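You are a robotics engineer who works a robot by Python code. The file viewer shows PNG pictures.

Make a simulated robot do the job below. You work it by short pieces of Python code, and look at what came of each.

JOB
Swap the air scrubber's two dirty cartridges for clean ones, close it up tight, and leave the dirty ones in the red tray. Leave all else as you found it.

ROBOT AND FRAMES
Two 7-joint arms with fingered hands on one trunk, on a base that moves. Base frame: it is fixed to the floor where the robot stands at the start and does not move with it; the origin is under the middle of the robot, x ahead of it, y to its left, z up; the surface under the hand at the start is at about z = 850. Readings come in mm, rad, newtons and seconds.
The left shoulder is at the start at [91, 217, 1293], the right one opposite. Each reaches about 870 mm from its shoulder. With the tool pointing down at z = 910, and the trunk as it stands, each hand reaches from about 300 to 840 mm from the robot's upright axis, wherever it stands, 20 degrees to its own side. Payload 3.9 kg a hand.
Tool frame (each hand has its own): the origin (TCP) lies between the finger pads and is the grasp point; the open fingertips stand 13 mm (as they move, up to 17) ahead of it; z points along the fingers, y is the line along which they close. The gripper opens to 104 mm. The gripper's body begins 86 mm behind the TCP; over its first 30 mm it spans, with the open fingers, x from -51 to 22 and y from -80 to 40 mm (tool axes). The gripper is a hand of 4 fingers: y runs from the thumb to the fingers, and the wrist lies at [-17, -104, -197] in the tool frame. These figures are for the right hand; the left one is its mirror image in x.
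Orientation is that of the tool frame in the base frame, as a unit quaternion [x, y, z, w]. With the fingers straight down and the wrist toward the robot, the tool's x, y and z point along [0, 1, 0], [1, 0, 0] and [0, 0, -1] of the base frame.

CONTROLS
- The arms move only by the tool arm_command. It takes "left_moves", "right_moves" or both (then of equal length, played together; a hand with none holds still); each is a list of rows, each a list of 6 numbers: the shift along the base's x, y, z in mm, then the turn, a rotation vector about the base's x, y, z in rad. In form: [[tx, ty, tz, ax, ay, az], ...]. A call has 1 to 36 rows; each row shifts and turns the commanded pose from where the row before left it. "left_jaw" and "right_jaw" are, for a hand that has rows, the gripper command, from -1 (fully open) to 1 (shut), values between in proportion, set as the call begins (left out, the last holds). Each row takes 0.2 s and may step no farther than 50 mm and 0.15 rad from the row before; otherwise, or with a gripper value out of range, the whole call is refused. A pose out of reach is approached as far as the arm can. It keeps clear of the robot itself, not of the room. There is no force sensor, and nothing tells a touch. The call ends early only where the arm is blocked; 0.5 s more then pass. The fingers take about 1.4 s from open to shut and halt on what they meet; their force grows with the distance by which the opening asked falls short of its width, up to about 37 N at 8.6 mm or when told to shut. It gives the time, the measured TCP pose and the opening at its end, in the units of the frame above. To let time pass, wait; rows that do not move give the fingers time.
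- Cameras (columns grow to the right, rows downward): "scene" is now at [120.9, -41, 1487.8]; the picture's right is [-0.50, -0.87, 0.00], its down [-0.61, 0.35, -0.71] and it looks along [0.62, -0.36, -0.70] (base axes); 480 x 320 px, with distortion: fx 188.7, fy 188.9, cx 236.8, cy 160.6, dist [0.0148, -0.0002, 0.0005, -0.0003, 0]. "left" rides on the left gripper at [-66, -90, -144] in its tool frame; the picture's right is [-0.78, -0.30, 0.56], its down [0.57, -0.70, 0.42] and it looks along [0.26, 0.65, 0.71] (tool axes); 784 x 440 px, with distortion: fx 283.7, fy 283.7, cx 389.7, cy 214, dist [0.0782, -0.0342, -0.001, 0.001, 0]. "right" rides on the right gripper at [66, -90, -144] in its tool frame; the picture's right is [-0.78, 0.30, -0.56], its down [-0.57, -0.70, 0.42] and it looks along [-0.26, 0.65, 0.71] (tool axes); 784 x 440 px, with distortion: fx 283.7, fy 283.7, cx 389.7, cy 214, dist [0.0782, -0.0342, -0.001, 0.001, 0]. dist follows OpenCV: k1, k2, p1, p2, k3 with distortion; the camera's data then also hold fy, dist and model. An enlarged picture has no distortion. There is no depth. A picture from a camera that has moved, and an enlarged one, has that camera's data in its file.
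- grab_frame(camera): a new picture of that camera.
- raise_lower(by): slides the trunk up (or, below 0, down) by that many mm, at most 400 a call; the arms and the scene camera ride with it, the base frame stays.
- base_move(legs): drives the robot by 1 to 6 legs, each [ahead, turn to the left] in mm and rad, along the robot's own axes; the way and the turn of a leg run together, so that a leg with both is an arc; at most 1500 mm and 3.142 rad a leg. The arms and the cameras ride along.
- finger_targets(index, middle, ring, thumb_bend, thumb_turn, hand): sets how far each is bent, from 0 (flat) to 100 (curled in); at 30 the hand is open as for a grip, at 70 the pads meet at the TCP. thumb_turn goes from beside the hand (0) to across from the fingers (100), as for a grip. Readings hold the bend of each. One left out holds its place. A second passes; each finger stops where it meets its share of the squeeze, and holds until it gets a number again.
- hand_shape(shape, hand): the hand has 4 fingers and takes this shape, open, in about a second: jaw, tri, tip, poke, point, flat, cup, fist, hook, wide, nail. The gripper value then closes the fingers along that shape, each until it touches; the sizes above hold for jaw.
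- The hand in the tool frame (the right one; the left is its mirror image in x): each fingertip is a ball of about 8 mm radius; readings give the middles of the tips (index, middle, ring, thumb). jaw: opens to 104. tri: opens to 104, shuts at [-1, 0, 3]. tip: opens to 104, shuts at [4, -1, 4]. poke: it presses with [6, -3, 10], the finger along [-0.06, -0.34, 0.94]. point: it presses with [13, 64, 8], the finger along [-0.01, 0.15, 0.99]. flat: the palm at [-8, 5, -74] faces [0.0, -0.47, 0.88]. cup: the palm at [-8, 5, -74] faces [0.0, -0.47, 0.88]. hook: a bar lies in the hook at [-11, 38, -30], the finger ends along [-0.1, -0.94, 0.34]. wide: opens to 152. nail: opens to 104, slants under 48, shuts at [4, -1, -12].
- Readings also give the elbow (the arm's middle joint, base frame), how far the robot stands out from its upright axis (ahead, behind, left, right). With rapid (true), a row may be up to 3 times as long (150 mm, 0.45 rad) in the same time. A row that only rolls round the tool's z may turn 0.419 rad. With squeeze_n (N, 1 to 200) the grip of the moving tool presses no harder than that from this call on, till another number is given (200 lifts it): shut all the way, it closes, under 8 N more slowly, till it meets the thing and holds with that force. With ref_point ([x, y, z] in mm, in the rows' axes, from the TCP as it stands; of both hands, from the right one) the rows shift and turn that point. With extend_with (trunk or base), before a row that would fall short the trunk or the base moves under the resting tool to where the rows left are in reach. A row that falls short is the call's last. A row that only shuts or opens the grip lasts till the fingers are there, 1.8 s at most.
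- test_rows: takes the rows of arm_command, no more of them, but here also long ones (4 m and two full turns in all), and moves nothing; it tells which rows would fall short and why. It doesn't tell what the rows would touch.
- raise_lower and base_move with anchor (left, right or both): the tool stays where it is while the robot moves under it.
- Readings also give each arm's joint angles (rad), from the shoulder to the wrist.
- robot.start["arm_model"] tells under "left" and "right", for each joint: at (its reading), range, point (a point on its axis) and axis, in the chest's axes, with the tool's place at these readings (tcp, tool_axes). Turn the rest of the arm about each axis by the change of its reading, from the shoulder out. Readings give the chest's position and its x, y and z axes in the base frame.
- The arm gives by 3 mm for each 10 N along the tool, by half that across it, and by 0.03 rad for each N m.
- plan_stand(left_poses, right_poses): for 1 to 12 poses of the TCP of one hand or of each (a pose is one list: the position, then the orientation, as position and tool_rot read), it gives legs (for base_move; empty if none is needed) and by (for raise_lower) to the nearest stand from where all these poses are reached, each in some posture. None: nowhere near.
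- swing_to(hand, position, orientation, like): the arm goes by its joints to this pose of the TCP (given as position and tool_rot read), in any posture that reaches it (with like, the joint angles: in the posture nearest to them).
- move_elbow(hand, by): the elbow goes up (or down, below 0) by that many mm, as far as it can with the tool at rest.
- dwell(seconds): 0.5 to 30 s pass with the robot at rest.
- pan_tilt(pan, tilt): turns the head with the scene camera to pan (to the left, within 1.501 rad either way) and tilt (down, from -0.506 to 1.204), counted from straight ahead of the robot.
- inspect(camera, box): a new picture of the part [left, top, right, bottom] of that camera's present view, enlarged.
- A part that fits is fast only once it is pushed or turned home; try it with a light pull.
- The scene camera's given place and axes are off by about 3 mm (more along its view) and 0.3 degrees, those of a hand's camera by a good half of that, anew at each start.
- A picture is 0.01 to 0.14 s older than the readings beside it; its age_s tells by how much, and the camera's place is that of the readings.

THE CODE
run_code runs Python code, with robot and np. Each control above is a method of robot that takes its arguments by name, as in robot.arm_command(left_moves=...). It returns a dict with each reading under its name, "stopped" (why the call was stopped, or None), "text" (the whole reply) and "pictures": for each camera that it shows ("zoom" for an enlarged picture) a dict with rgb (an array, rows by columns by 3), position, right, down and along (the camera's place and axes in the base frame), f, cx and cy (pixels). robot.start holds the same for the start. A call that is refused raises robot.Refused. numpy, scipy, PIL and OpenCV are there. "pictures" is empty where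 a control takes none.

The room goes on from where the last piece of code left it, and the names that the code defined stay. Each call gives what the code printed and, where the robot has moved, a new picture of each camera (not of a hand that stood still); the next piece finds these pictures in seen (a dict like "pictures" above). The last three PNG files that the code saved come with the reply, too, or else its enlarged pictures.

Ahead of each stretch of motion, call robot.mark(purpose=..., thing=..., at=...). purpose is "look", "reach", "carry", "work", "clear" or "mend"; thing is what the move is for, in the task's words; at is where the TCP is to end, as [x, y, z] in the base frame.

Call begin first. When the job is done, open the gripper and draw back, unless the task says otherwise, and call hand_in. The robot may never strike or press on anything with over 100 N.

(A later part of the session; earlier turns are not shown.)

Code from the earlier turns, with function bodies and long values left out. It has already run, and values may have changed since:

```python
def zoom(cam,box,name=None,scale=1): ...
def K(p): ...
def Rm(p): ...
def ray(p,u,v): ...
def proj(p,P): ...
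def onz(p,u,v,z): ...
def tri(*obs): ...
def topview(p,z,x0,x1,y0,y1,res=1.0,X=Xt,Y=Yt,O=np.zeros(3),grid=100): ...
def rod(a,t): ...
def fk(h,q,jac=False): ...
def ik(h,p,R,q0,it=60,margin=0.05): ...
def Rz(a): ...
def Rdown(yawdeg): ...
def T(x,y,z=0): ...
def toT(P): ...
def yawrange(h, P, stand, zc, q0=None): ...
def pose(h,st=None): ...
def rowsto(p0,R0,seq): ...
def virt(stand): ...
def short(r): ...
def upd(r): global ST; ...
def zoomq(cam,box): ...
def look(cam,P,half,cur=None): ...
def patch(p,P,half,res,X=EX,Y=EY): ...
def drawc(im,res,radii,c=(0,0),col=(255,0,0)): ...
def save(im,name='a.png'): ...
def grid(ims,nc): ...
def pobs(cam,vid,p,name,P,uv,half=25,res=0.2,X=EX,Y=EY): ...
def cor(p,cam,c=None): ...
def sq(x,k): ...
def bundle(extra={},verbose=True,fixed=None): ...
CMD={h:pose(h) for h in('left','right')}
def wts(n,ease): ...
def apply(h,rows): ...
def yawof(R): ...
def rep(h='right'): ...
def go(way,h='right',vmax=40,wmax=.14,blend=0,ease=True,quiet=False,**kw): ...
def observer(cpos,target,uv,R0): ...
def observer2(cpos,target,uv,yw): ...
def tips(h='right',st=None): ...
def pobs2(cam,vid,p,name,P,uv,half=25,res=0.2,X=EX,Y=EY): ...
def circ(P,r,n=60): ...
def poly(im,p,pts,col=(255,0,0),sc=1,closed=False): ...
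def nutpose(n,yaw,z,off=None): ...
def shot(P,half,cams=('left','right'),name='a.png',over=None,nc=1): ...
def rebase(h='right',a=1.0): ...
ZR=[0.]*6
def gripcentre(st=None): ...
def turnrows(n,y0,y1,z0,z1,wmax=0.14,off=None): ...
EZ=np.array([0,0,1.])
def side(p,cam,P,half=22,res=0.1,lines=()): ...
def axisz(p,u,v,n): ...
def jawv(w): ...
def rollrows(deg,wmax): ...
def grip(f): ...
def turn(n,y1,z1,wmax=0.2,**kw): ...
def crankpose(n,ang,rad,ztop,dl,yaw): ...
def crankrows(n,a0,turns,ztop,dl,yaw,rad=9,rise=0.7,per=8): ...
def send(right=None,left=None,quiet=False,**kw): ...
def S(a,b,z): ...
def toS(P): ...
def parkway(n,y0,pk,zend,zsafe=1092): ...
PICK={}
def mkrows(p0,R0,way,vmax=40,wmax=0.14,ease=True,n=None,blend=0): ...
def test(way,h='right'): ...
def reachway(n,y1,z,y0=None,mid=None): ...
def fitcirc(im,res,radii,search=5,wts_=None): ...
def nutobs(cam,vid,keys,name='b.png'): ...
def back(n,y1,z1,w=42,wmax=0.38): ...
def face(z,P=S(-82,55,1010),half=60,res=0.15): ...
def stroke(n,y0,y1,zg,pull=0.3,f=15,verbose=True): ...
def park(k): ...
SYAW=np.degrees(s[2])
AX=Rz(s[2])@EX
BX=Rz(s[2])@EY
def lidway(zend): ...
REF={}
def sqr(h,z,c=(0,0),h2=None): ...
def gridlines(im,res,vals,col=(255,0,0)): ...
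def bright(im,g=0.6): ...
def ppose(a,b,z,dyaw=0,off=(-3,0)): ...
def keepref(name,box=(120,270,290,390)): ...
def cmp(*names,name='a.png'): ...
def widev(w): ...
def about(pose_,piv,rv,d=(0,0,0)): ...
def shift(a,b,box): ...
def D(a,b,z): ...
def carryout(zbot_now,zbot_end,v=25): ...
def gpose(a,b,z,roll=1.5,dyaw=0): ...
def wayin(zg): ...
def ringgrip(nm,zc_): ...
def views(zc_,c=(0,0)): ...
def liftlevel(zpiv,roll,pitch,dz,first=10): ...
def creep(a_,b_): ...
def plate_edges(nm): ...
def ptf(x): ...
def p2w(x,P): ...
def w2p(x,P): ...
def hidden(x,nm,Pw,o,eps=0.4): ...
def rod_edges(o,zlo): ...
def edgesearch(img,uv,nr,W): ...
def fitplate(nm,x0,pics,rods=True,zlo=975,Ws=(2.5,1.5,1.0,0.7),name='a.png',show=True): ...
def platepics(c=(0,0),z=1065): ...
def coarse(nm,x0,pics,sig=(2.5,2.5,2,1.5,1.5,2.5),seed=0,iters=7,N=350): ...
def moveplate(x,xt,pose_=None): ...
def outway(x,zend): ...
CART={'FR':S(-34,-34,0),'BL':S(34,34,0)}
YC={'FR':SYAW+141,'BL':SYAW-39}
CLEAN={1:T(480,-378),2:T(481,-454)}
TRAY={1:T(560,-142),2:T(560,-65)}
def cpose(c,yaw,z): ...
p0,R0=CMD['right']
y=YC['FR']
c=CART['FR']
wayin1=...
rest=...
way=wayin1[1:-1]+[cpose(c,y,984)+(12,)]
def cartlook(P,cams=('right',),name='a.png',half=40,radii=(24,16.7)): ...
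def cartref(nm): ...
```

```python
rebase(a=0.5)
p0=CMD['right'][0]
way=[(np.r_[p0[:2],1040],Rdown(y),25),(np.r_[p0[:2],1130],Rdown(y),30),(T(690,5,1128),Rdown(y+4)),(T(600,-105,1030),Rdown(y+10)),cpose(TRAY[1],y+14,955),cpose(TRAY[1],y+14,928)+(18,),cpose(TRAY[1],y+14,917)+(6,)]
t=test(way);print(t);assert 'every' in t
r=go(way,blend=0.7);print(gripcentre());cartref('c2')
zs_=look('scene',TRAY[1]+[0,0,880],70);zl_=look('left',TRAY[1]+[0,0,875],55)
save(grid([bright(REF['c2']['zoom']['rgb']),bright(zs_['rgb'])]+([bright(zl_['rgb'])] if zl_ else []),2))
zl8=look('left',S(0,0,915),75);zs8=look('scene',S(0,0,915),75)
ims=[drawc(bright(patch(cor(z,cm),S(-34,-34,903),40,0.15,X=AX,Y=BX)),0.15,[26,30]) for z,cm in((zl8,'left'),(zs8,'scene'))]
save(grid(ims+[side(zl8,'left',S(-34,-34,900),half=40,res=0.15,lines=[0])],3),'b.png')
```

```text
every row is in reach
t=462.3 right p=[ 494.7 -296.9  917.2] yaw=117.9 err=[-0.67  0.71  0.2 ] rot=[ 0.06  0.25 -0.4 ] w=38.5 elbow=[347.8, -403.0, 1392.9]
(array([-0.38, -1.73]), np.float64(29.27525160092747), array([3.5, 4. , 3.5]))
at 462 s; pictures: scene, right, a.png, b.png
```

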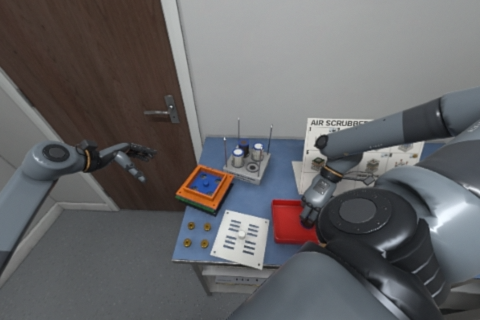

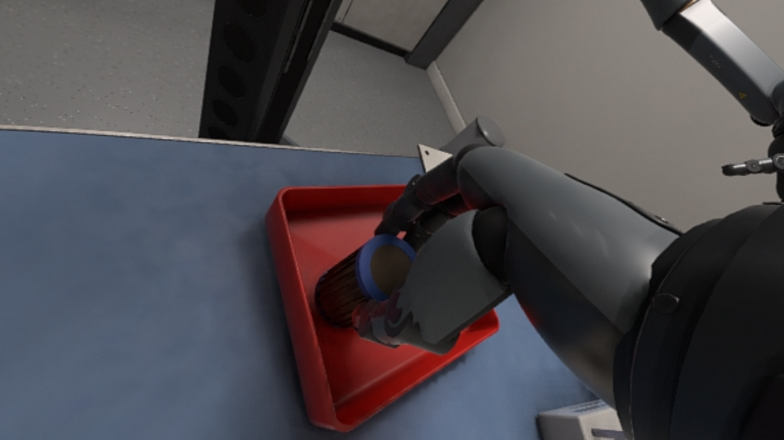

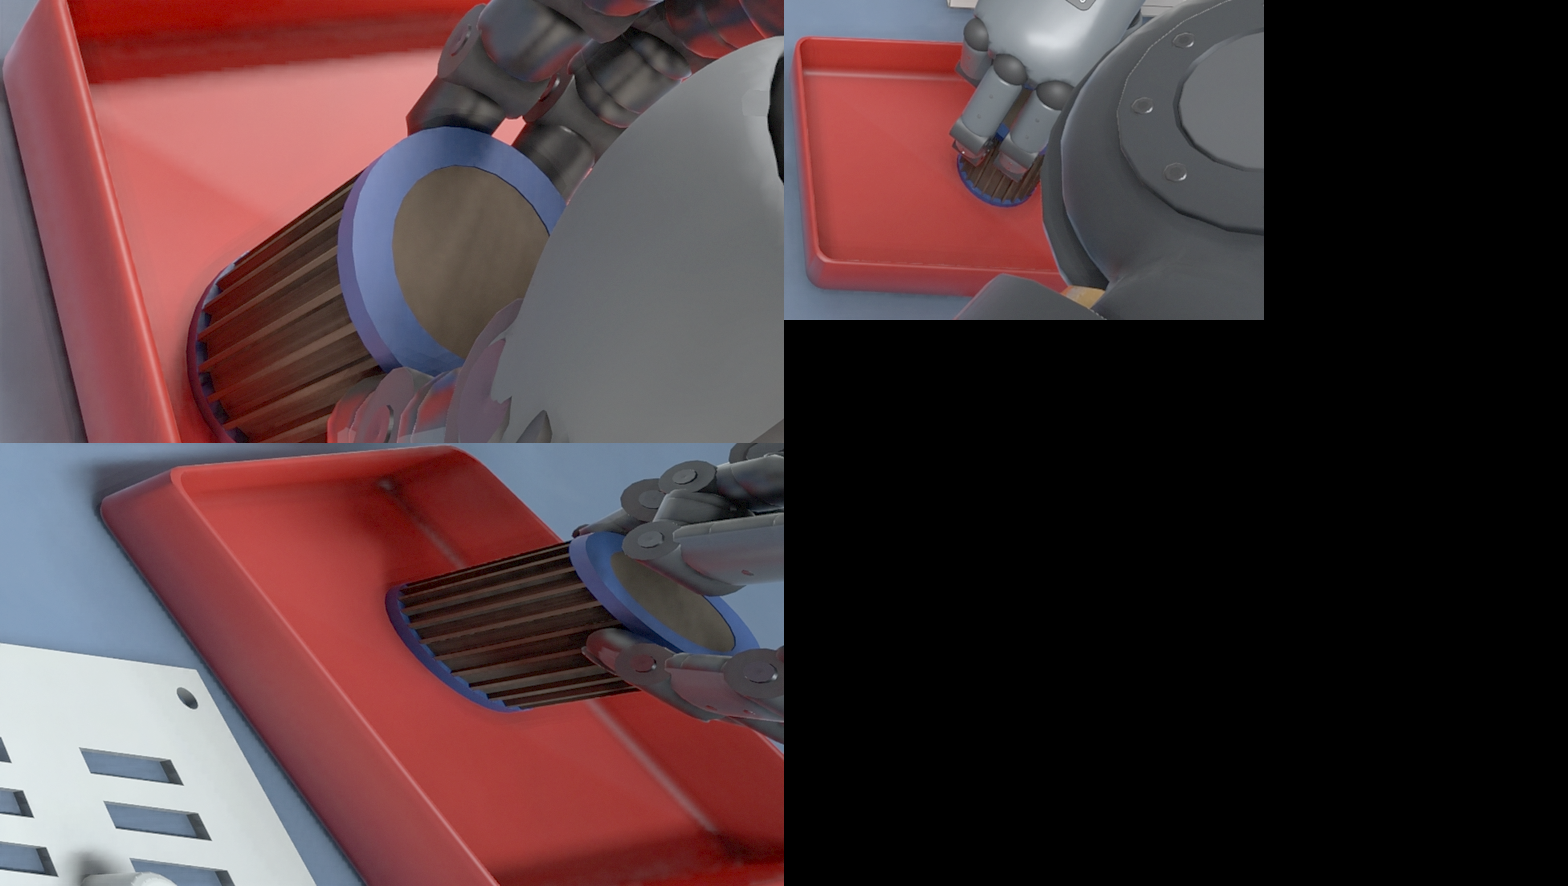

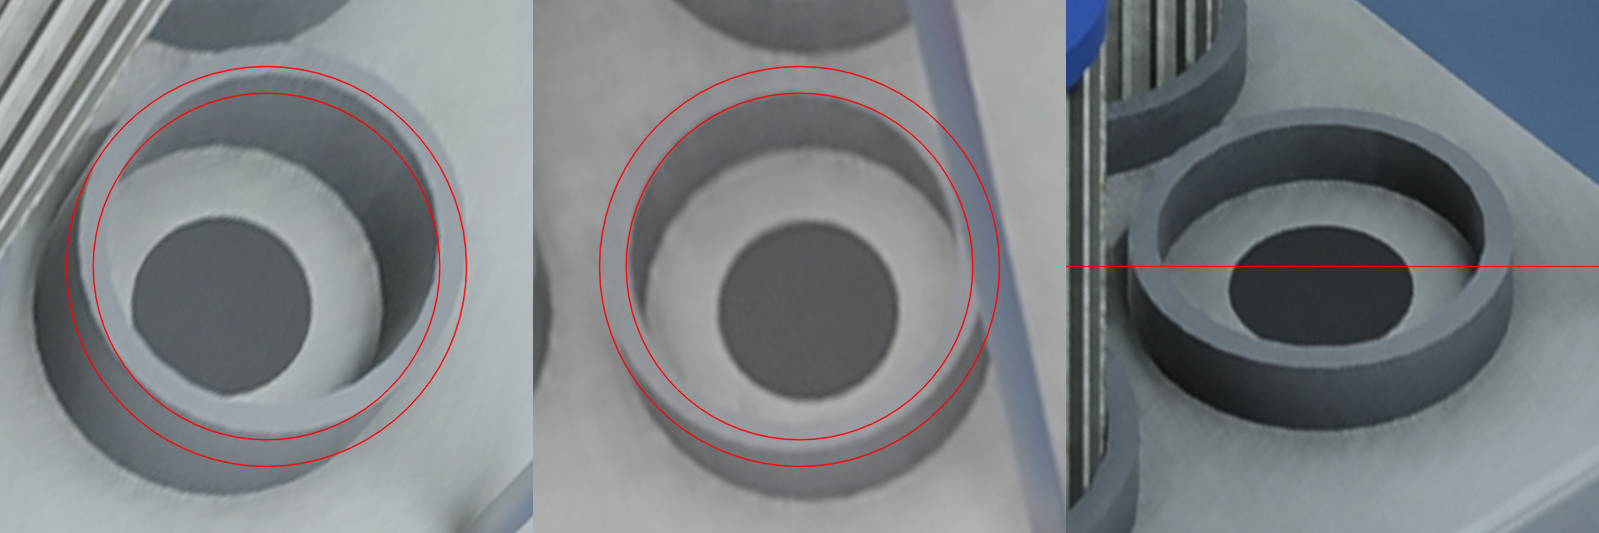

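```python
r=send(right=[[0,0,-1.5,0,0,0]])
robot.mark(purpose='clear',thing='dirty cartridge, front right',at=[float(x) for x in CMD['right'][0]+[0,0,40]])
r=send(right=[ZR],right_jaw=jawv(64),quiet=True)
yc=140;p0,R0=CMD['right']
way=[(p0+[0,0,35],R0,15),(T(530,-270,975),Rdown(130)),cpose(CLEAN[1],yc,962),cpose(CLEAN[1],yc,948)+(12,)]
t=test(way);print(t);assert 'every' in t
robot.mark(purpose='reach',thing='clean cartridge',at=[float(x) for x in cpose(CLEAN[1],yc,917)[0]])
r=go(way,blend=0.6)
o=cartlook(CLEAN[1]+[0,0,924],('right',));o2=cartlook(CLEAN[2]+[0,0,924],('right',),name='b.png')
```

```text
t=462.6 right p=[ 494.7 -296.7  916.9] yaw=117.9 err=[-0.67  0.91  1.4 ] rot=[-0.03  0.11 -0.4 ] w=38.5 elbow=[347.8, -403.0, 1392.9]
every row is in reach
t=467.3 right p=[ 351.6 -500.2  949.6] yaw=139.9 err=[0.41 0.49 1.6 ] rot=[ 0.05 -0.1  -0.1 ] w=64.8 elbow=[284.7, -400.7, 1416.9]
right [-3.6  1.6]
right [-3.65  2.45]
at 467 s; pictures: scene, right, a.png, b.png
```

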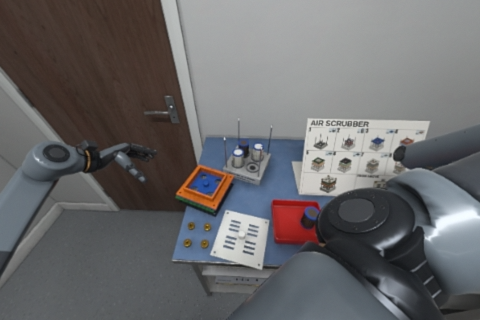

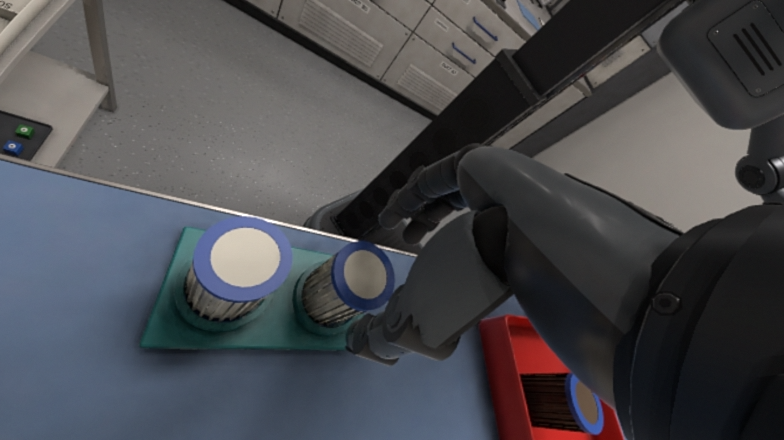

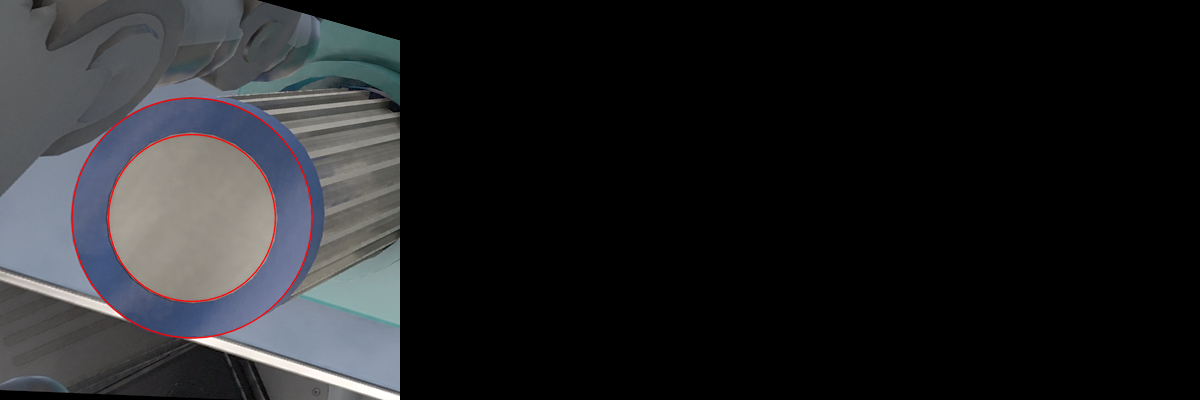

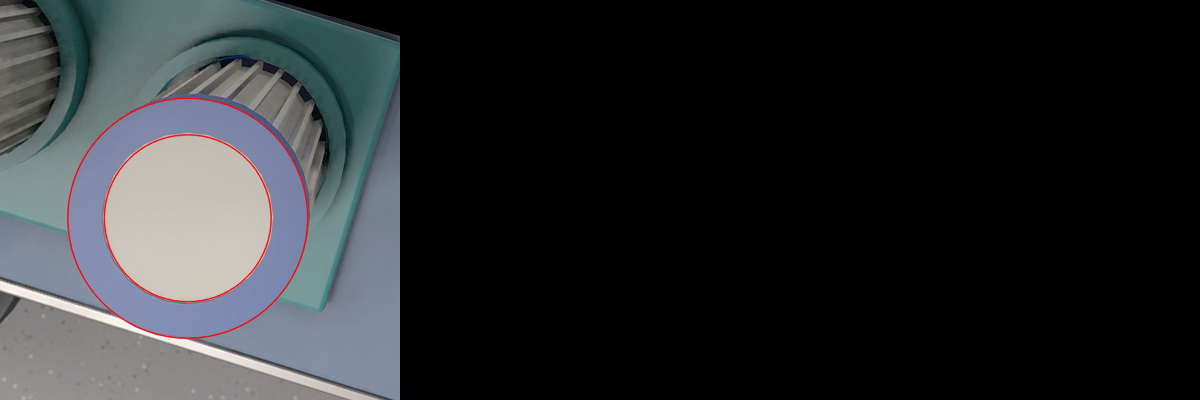

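```python
CLEAN={1:o['right']*[1,1,0],2:o2['right']*[1,1,0]}
rebase(a=0.5)
g=cpose(CLEAN[1],yc,917.5)
r=go([(g[0]+[0,0,20],g[1],8),(g[0],g[1],9)])
r=send(right=[ZR]*3,right_jaw=1,squeeze_n=16);print(gripcentre());cartref('n0')
robot.mark(purpose='carry',thing='clean cartridge',at=[float(x) for x in cpose(c,y,959)[0]])
p0,R0=CMD['right']
way=[(p0+[0,0,20],R0,9),(p0+[0,0,95],R0,30),(T(600,-190,1045),Rdown(122)),(T(690,0,1130),Rdown(y+4)),(cpose(c,y,1130)[0],Rdown(y),25),cpose(c,y,1040)+(25,),cpose(c,y,990)+(18,),cpose(c,y,972.5)+(9,)]
t=test(way);print(t);assert 'every' in t
r=go(way,blend=0.6);print(gripcentre());cartref('n1')
def socketview(ab):
    P=S(ab[0],ab[1],906);ims=[]
    for cm in('left','scene'):
        ims.append(bright(side(look(cm,P+[0,0,5],36),cm,P+[0,0,5],half=38,res=0.125)))
    z=look('right',P,30);ims.append(bright(patch(cor(z,'right'),P,38,0.125,X=AX,Y=BX)))
    save(grid(ims,3))
socketview((-34,-34))
```

```text
t=468.7 right p=[ 348.3 -497.9  914.3] yaw=139.9 err=[ 0.71  1.19 -3.2 ] rot=[ 0.05 -0.1  -0.1 ] w=64.8 elbow=[306.5, -405.1, 1403.0]
t=470.6 right p=[ 348.1 -497.9  914.4] yaw=139.9 err=[ 0.51  1.19 -3.1 ] rot=[ 0.05 -0.1  -0.1 ] w=38.3 elbow=[306.5, -405.1, 1403.0]
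(array([-0.49, -1.04]), np.float64(28.765307122043207), array([4.3, 4.3, 2.7]))
every row is in reach
t=477.2 right p=[ 768.  -178.1  973.3] yaw=104.4 err=[-0.94 -0.39  0.8 ] rot=[0.21 0.14 0.06] w=38.4 elbow=[490.4, -352.2, 1292.7]
(array([-0.48, -1.68]), np.float64(29.369917775520317), array([4.3, 4.3, 2.8]))
at 477 s; pictures: scene, right, a.png
```

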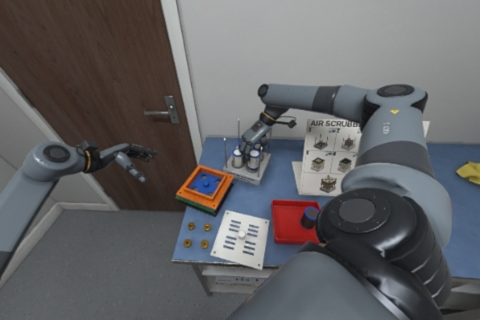

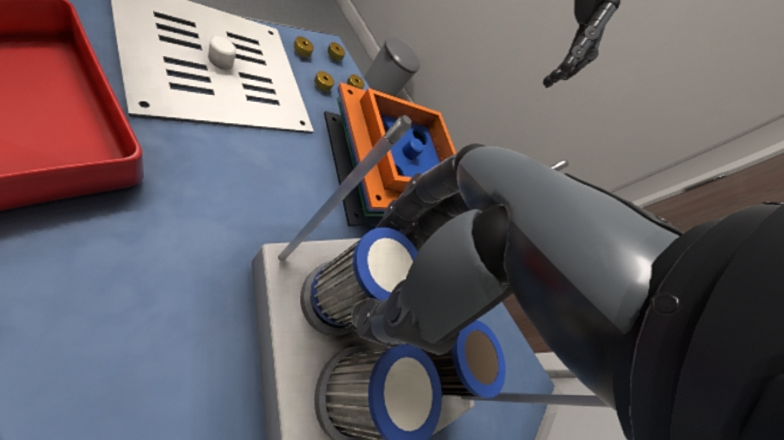

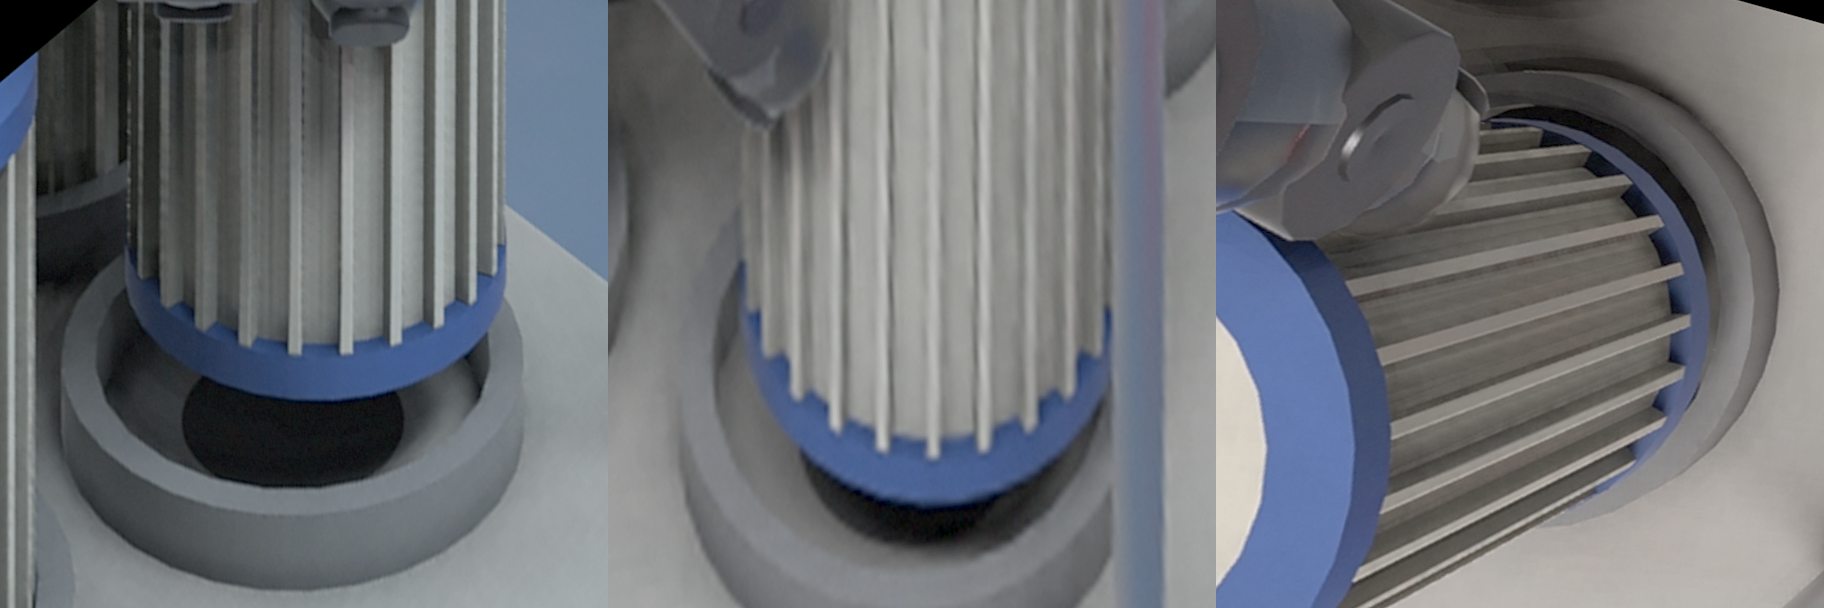

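```python
def solve2(P,dl,ds):
    A=[]
    for cm in('left','scene'):
        d=np.array(P)-robot.grab_frame(camera=cm)['pictures'][cm]['position'];d[2]=0;d/=np.linalg.norm(d);A.append(-np.cross(EZ,d)[:2])
    return np.r_[np.linalg.solve(np.array(A),[dl,ds]),0]
dd=solve2(c,3.06,2.3);print(dd)
p0,R0=CMD['right']
r=go([(p0-dd+[0,0,-3],R0,4),(p0-dd+[0,0,-7],R0,4)],ease=False)
socketview((-34,-34))
```

```text
[-2.79 -1.39  0.  ]
t=478.1 right p=[ 772.2 -175.6  966. ] yaw=104.4 err=[0.47 0.72 0.5 ] rot=[0.23 0.03 0.06] w=38.6 elbow=[494.9, -348.6, 1286.4]
at 478 s; pictures: scene, right, a.png
```

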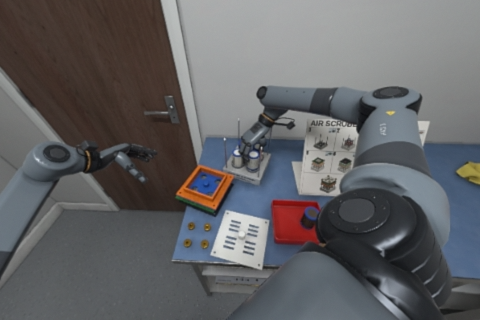

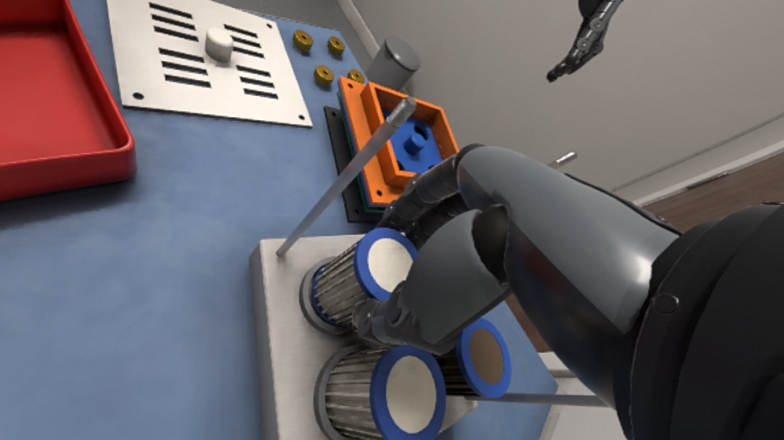

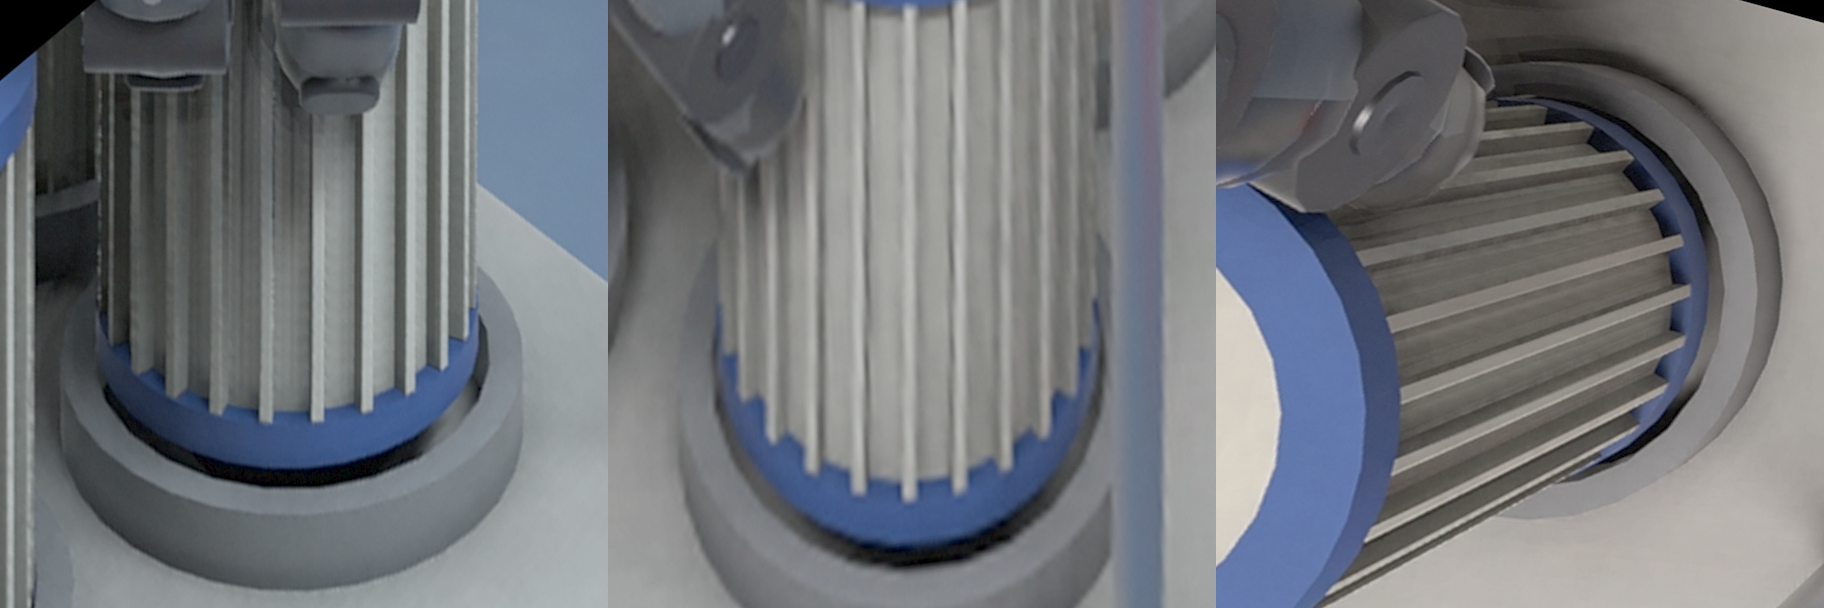

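```python
r=send(right=[[-0.15,-0.1,z,0,0,0] for z in(-3,-4,-3.5,-2.2)]);print(gripcentre());cartref('n2')
socketview((-34,-34))
zl9=look('left',S(0,0,940),75)
save(gridlines(bright(patch(cor(zl9,'left'),S(-34,0,940),75,0.2,X=EZ,Y=BX)),0.2,[25.5]),'b.png')
```

```text
t=479.1 right p=[ 771.7 -176.1  953.6] yaw=104.4 err=[0.57 0.62 0.8 ] rot=[0.23 0.03 0.06] w=39.0 elbow=[495.7, -344.0, 1283.1]
(array([-0.49, -1.56]), np.float64(29.253498019147926), array([4.3, 4.3, 3.4]))
at 479 s; pictures: scene, right, a.png, b.png
```

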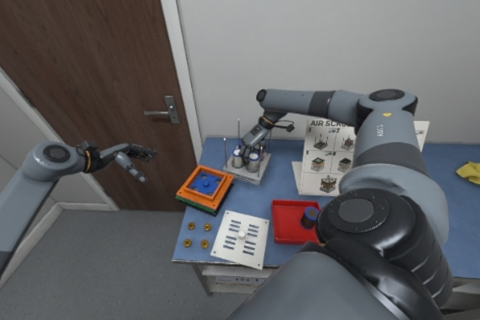

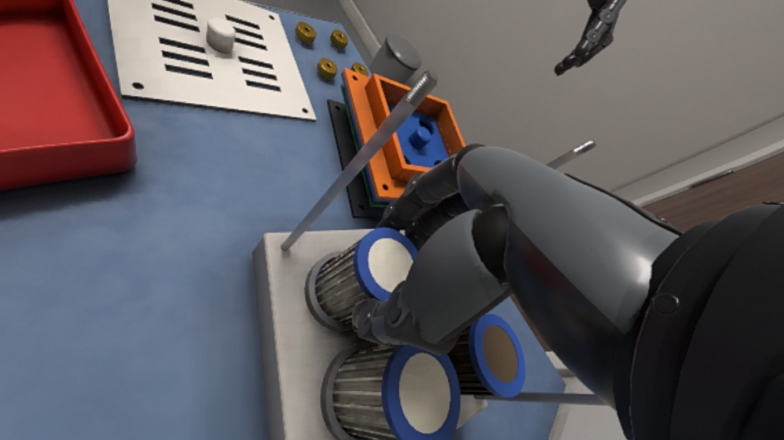

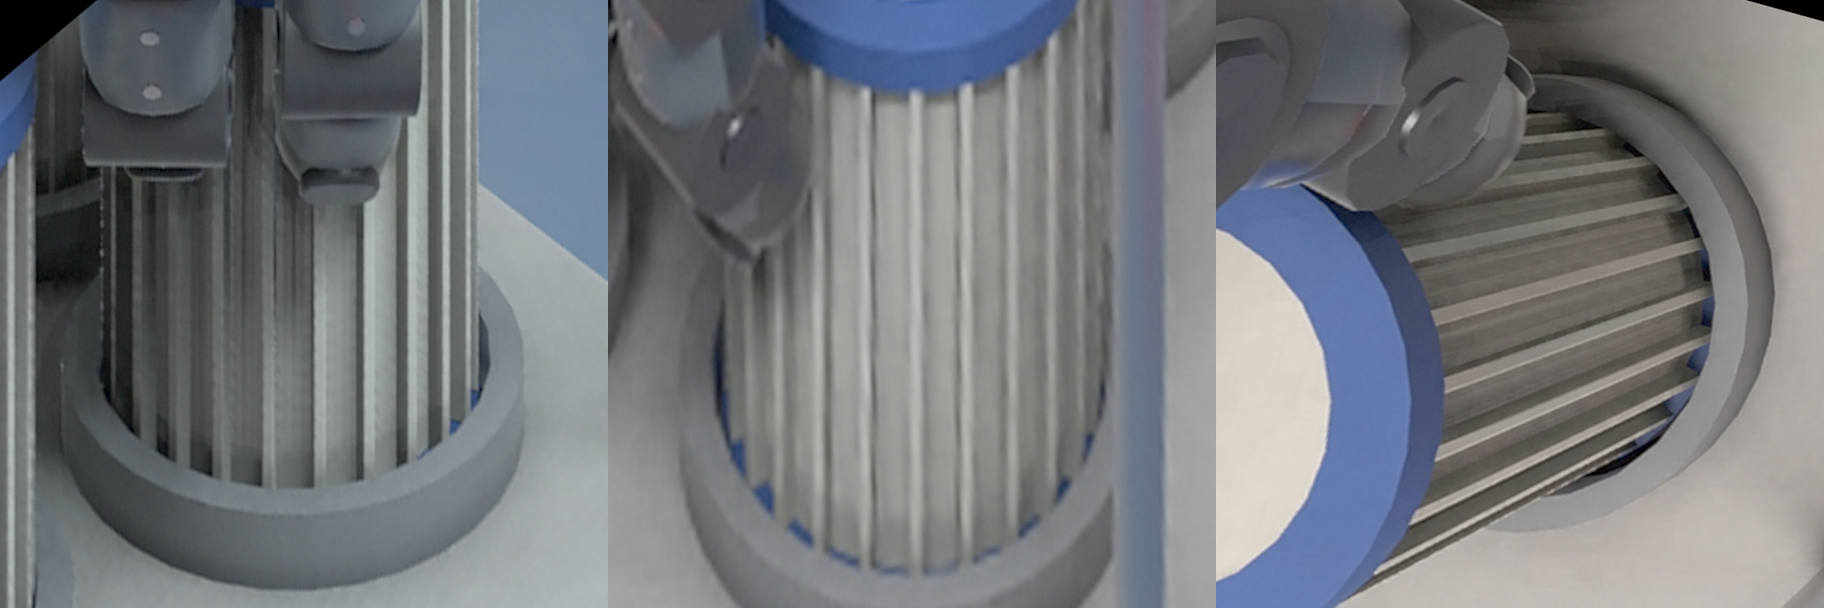

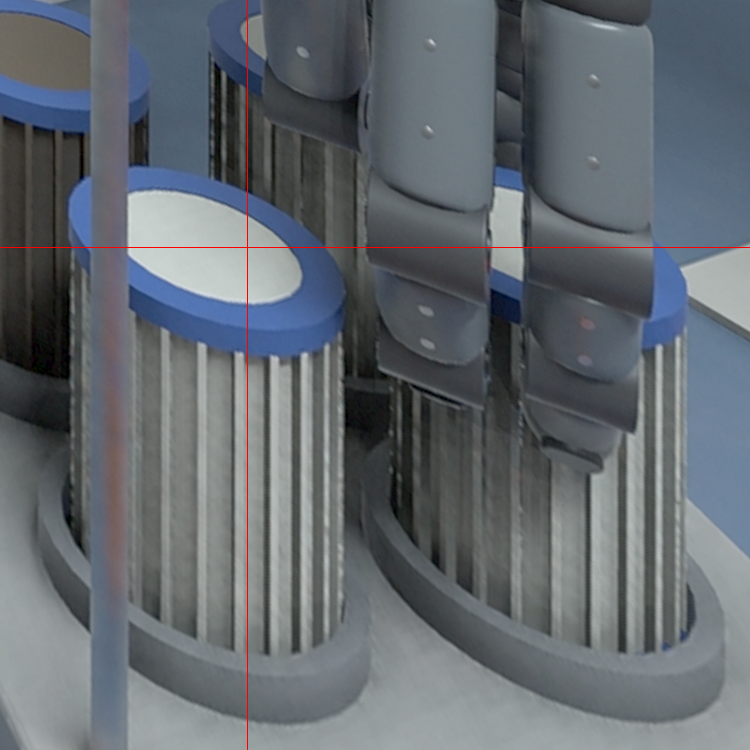

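```python
r=send(right=[[0,0,-2,0,0,0]])
robot.mark(purpose='clear',thing='clean cartridge',at=[float(x) for x in CMD['right'][0]+[0,0,120]])
r=send(right=[[0,0,1.5,0,0,0],ZR,ZR],right_jaw=jawv(62),quiet=True)
p0,R0=CMD['right'];c2=CART['BL'];y2=YC['BL']
way=[(p0+[0,0,30],R0,14),(np.r_[p0[:2],1085],R0,30),(S(0,0,1095),Rdown(14)),(cpose(c2,y2,1088)[0],Rdown(y2)),cpose(c2,y2,1000)+(25,),cpose(c2,y2,984)+(12,)]
t=test(way);print(t);assert 'every' in t
robot.mark(purpose='reach',thing='dirty cartridge, back left',at=[float(x) for x in cpose(c2,y2,957)[0]])
r=go(way,blend=0.5,wmax=0.149);print([toS(t) for t in tips()])
o=cartlook(c2+[0,0,965.5],('right',))
zl9=look('left',S(0,0,940),75)
save(gridlines(bright(patch(cor(zl9,'left'),S(-34,0,940),75,0.2,X=EZ,Y=BX)),0.2,[25.5]),'b.png')
```

```text
t=479.6 right p=[ 771.4 -175.9  953.3] yaw=104.5 err=[0.27 0.82 2.5 ] rot=[ 0.24 -0.09  0.17] w=38.4 elbow=[498.2, -344.6, 1282.4]
every row is in reach
t=487.8 right p=[ 866.2 -161.6  982.4] yaw=-75.4 err=[ 1.38  1.   -1.6 ] rot=[-0.11 -0.01  0.28] w=62.0 elbow=[544.4, -272.5, 1246.9]
[array([ 71.08,  19.52, 978.08]), array([ 57.41,   4.07, 978.08]), array([  10.33,   17.47, 1037.39]), array([  3.65,  60.75, 979.02])]
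right [0.65 2.  ]
at 488 s; pictures: scene, right, a.png, b.png
```

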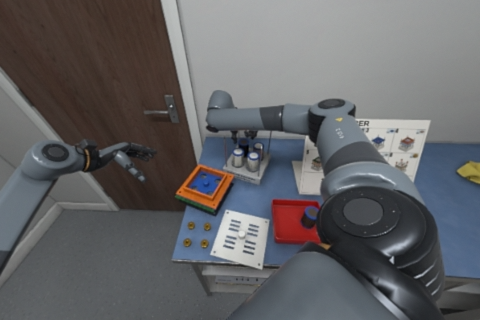

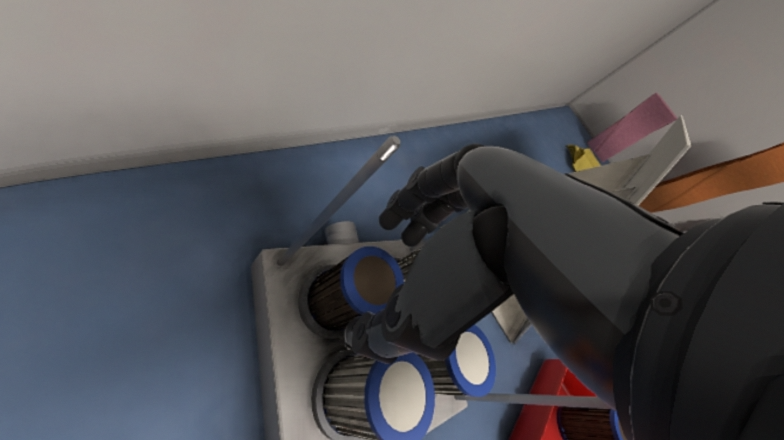

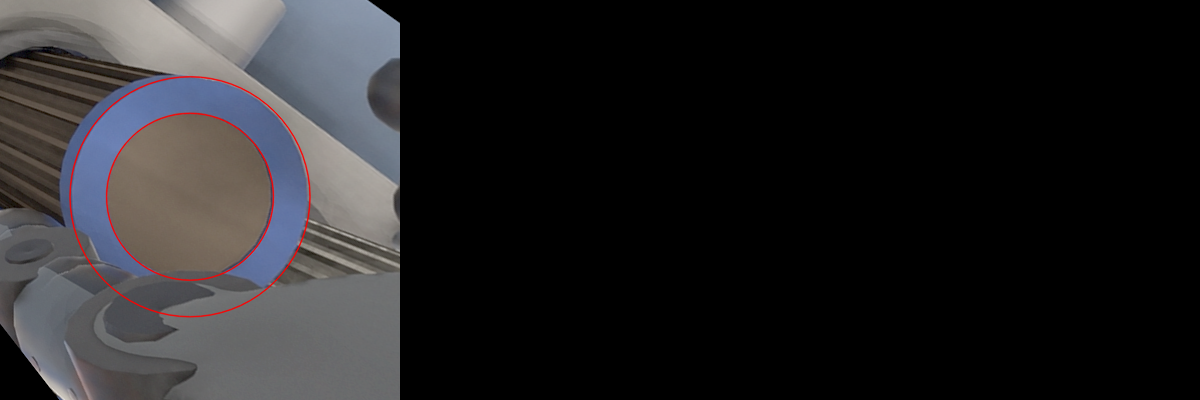

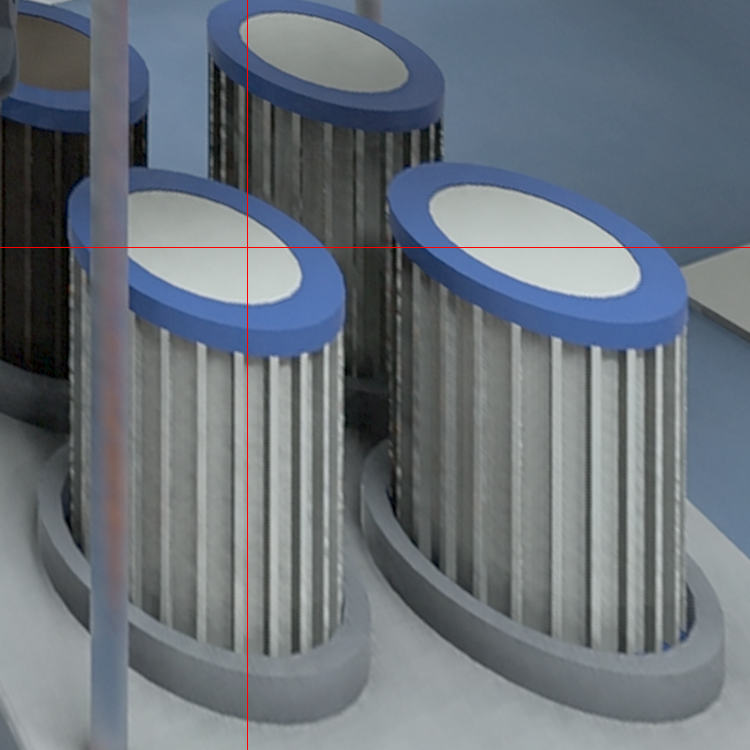

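```python
g=cpose(c2+[-0.4,0.6,0],y2,958.5)
r=go([g],vmax=9)
r=send(right=[ZR]*3,right_jaw=1,squeeze_n=16);print(gripcentre());zg2=pose('right')[0][2];zc2=CMD['right'][0][2]
robot.mark(purpose='carry',thing='dirty cartridge, back left',at=[float(x) for x in cpose(TRAY[2],118,917)[0]])
p0,R0=CMD['right'];zend=917.0+(zg2-959.9)
way=[(p0+[0,0,18],R0,7),(np.r_[p0[:2],1040],R0,25),(np.r_[p0[:2],1132],R0,30),(S(-10,0,1135),Rdown(10)),(T(710,10,1132),Rdown(90)),(T(600,-55,1035),Rdown(112)),cpose(TRAY[2],118,960),cpose(TRAY[2],118,zend+11)+(18,),cpose(TRAY[2],118,zend-1.0)+(6,)]
t=test(way);print(t,zend);assert 'every' in t
r=go(way,blend=0.6,wmax=0.149);print(gripcentre())
zs_=look('scene',TRAY[2]+[0,0,880],80);zl_=look('left',TRAY[2]+[0,0,875],55)
save(grid([bright(zs_['rgb'])]+([bright(zl_['rgb'])] if zl_ else []),2))
```

```text
t=488.9 right p=[ 864.  -162.6  956. ] yaw=-75.4 err=[-0.42 -0.6  -2.5 ] rot=[-0.11 -0.01  0.28] w=62.0 elbow=[546.1, -270.3, 1235.9]
t=491.0 right p=[ 864.7 -162.1  955.1] yaw=-75.4 err=[ 0.28 -0.1  -3.4 ] rot=[-0.01  0.11  0.28] w=38.0 elbow=[546.5, -269.6, 1237.4]
(array([ 0.05, -0.61]), np.float64(29.089978861494473), array([4.8, 3.6, 3. ]))
every row is in reach 912.2
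t=499.7 right p=[ 517.8 -223.9  914.7] yaw=117.9 err=[ 0.3  -0.04  3.5 ] rot=[ 0.06 -0.22 -0.09] w=38.9 elbow=[372.9, -403.3, 1376.7]
(array([-2.13, -1.05]), np.float64(28.7481877649055), array([4.4, 3.6, 3. ]))
at 500 s; pictures: scene, right, a.png
```

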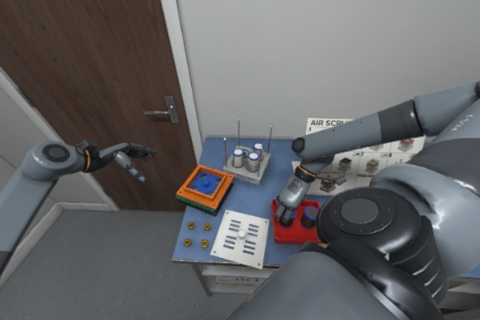

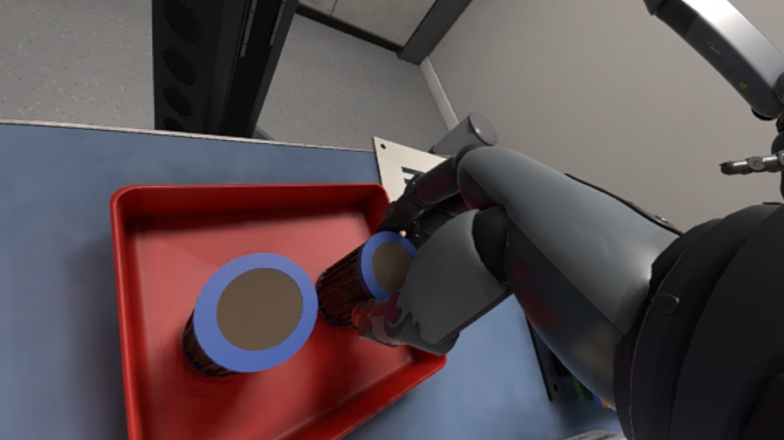

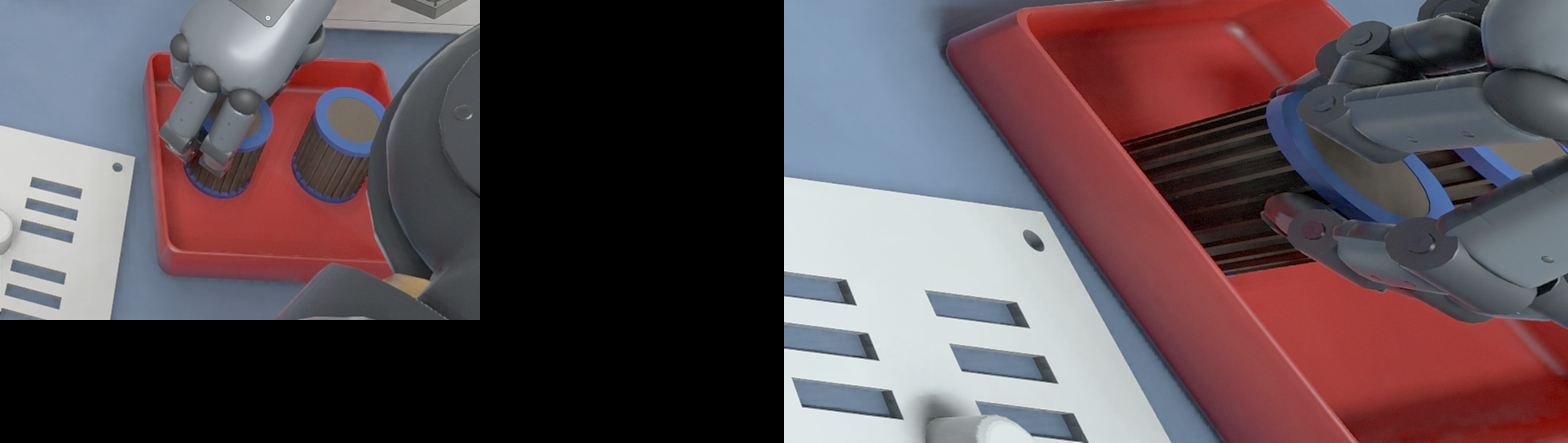

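```python
robot.mark(purpose='clear',thing='dirty cartridge, back left',at=[float(x) for x in CMD['right'][0]+[0,0,45]])
r=send(right=[[0,0,2.5,0,0,0],ZR,ZR],right_jaw=jawv(64),quiet=True)
p0,R0=CMD['right'];g=cpose(CLEAN[2],yc,918.5)
way=[(p0+[0,0,42],R0,16),(T(535,-270,980),Rdown(130)),(g[0]+[0,0,50],g[1]),(g[0]+[0,0,24],g[1],14),(g[0],g[1],9)]
t=test(way);print(t);assert 'every' in t
robot.mark(purpose='reach',thing='clean cartridge',at=[float(x) for x in g[0]])
r=go(way,blend=0.5)
r=send(right=[ZR]*3,right_jaw=1,squeeze_n=16);print(gripcentre());zg=pose('right')[0][2];cartref('n3')
robot.mark(purpose='carry',thing='clean cartridge',at=[float(x) for x in cpose(c2,y2,957)[0]])
p0,R0=CMD['right'];zh=904.5+(zg-854)+6
way=[(p0+[0,0,20],R0,9),(p0+[0,0,95],R0,30),(T(600,-190,1045),Rdown(122)),(T(700,5,1132),Rdown(95)),(S(-10,0,1135),Rdown(10)),(cpose(c2,y2,1132)[0],Rdown(y2)),cpose(c2,y2,1045)+(25,),cpose(c2,y2,zh+18)+(18,),cpose(c2,y2,zh)+(9,)]
t=test(way);print(t);assert 'every' in t
r=go(way,blend=0.6,wmax=0.149);print(gripcentre());cartref('n4')
socketview((34,34))
```

```text
every row is in reach
t=505.1 right p=[ 326.8 -571.1  918.3] yaw=140.1 err=[ 0.14  0.23 -0.2 ] rot=[0.21 0.1  0.05] w=63.9 elbow=[240.2, -419.1, 1338.8]
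t=507.0 right p=[ 326.8 -571.   918.5] yaw=140.1 err=[0.14 0.33 0.  ] rot=[0.21 0.1  0.05] w=38.6 elbow=[240.2, -419.1, 1338.8]
(array([ 1.83, -0.55]), np.float64(29.583488276237823), array([4.8, 4.4, 2.8]))
right hand would fall short: row 2 (row 2: joint 2, 7 at its end (1 is at the shoulder); short by 19.0 mm and 0.0 rad; another posture of the arm reac
Traceback (most recent call last):
  File "code101", line 13, in <module>
    t=test(way);print(t);assert 'every' in t
                                ^^^^^^^^^^^^
AssertionError
at 507 s; pictures: scene, right, 761_zoom.png, 762_zoom.png
```

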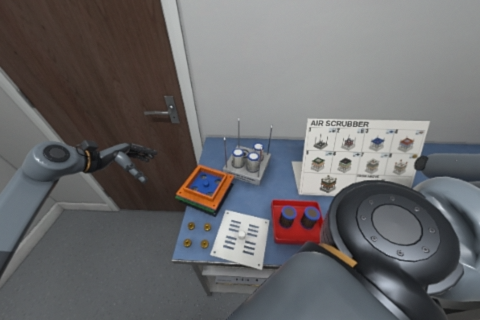

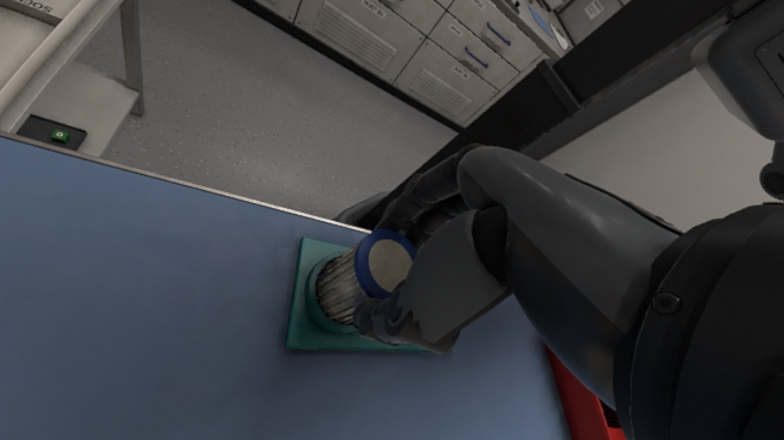

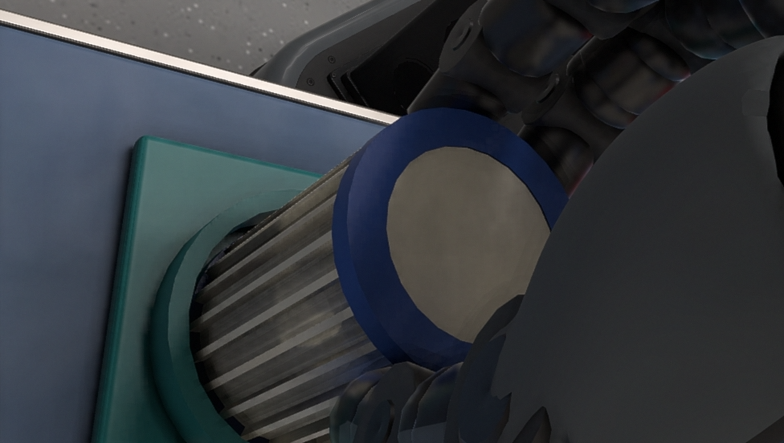

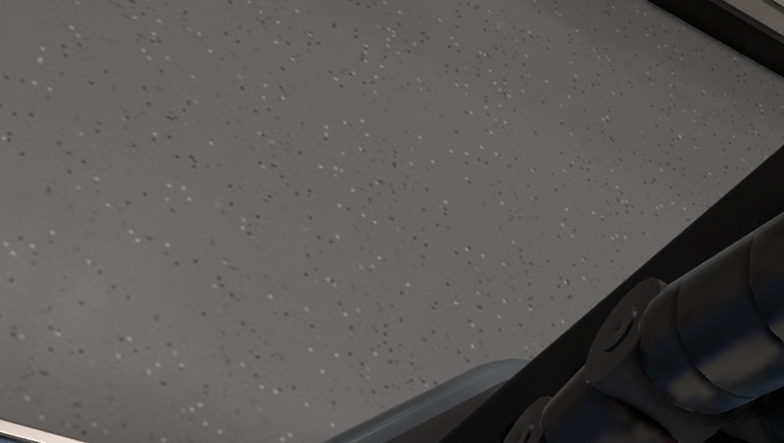

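```python
way=[(p0+[0,0,18],R0,9),(p0+[0,0,40],R0,20),(T(530,-340,1005),Rdown(132)),(T(600,-190,1045),Rdown(122)),(T(700,5,1132),Rdown(95)),(S(-10,0,1135),Rdown(10)),(cpose(c2,y2,1132)[0],Rdown(y2)),cpose(c2,y2,1045)+(25,),cpose(c2,y2,zh+18)+(18,),cpose(c2,y2,zh)+(9,)]
t=test(way);print(t);assert 'every' in t
r=go(way,blend=0.6,wmax=0.149);print(gripcentre());cartref('n4')
socketview((34,34))
```

```text
every row is in reach
t=517.2 right p=[ 865.4 -161.9  973.5] yaw=-75.6 err=[ 0.58  0.7  -1.5 ] rot=[-0.3  -0.38  0.06] w=38.3 elbow=[547.7, -273.4, 1253.2]
(array([ 1.83, -0.56]), np.float64(29.588535336668823), array([4.8, 4.4, 2.9]))
at 517 s; pictures: scene, right, a.png
```

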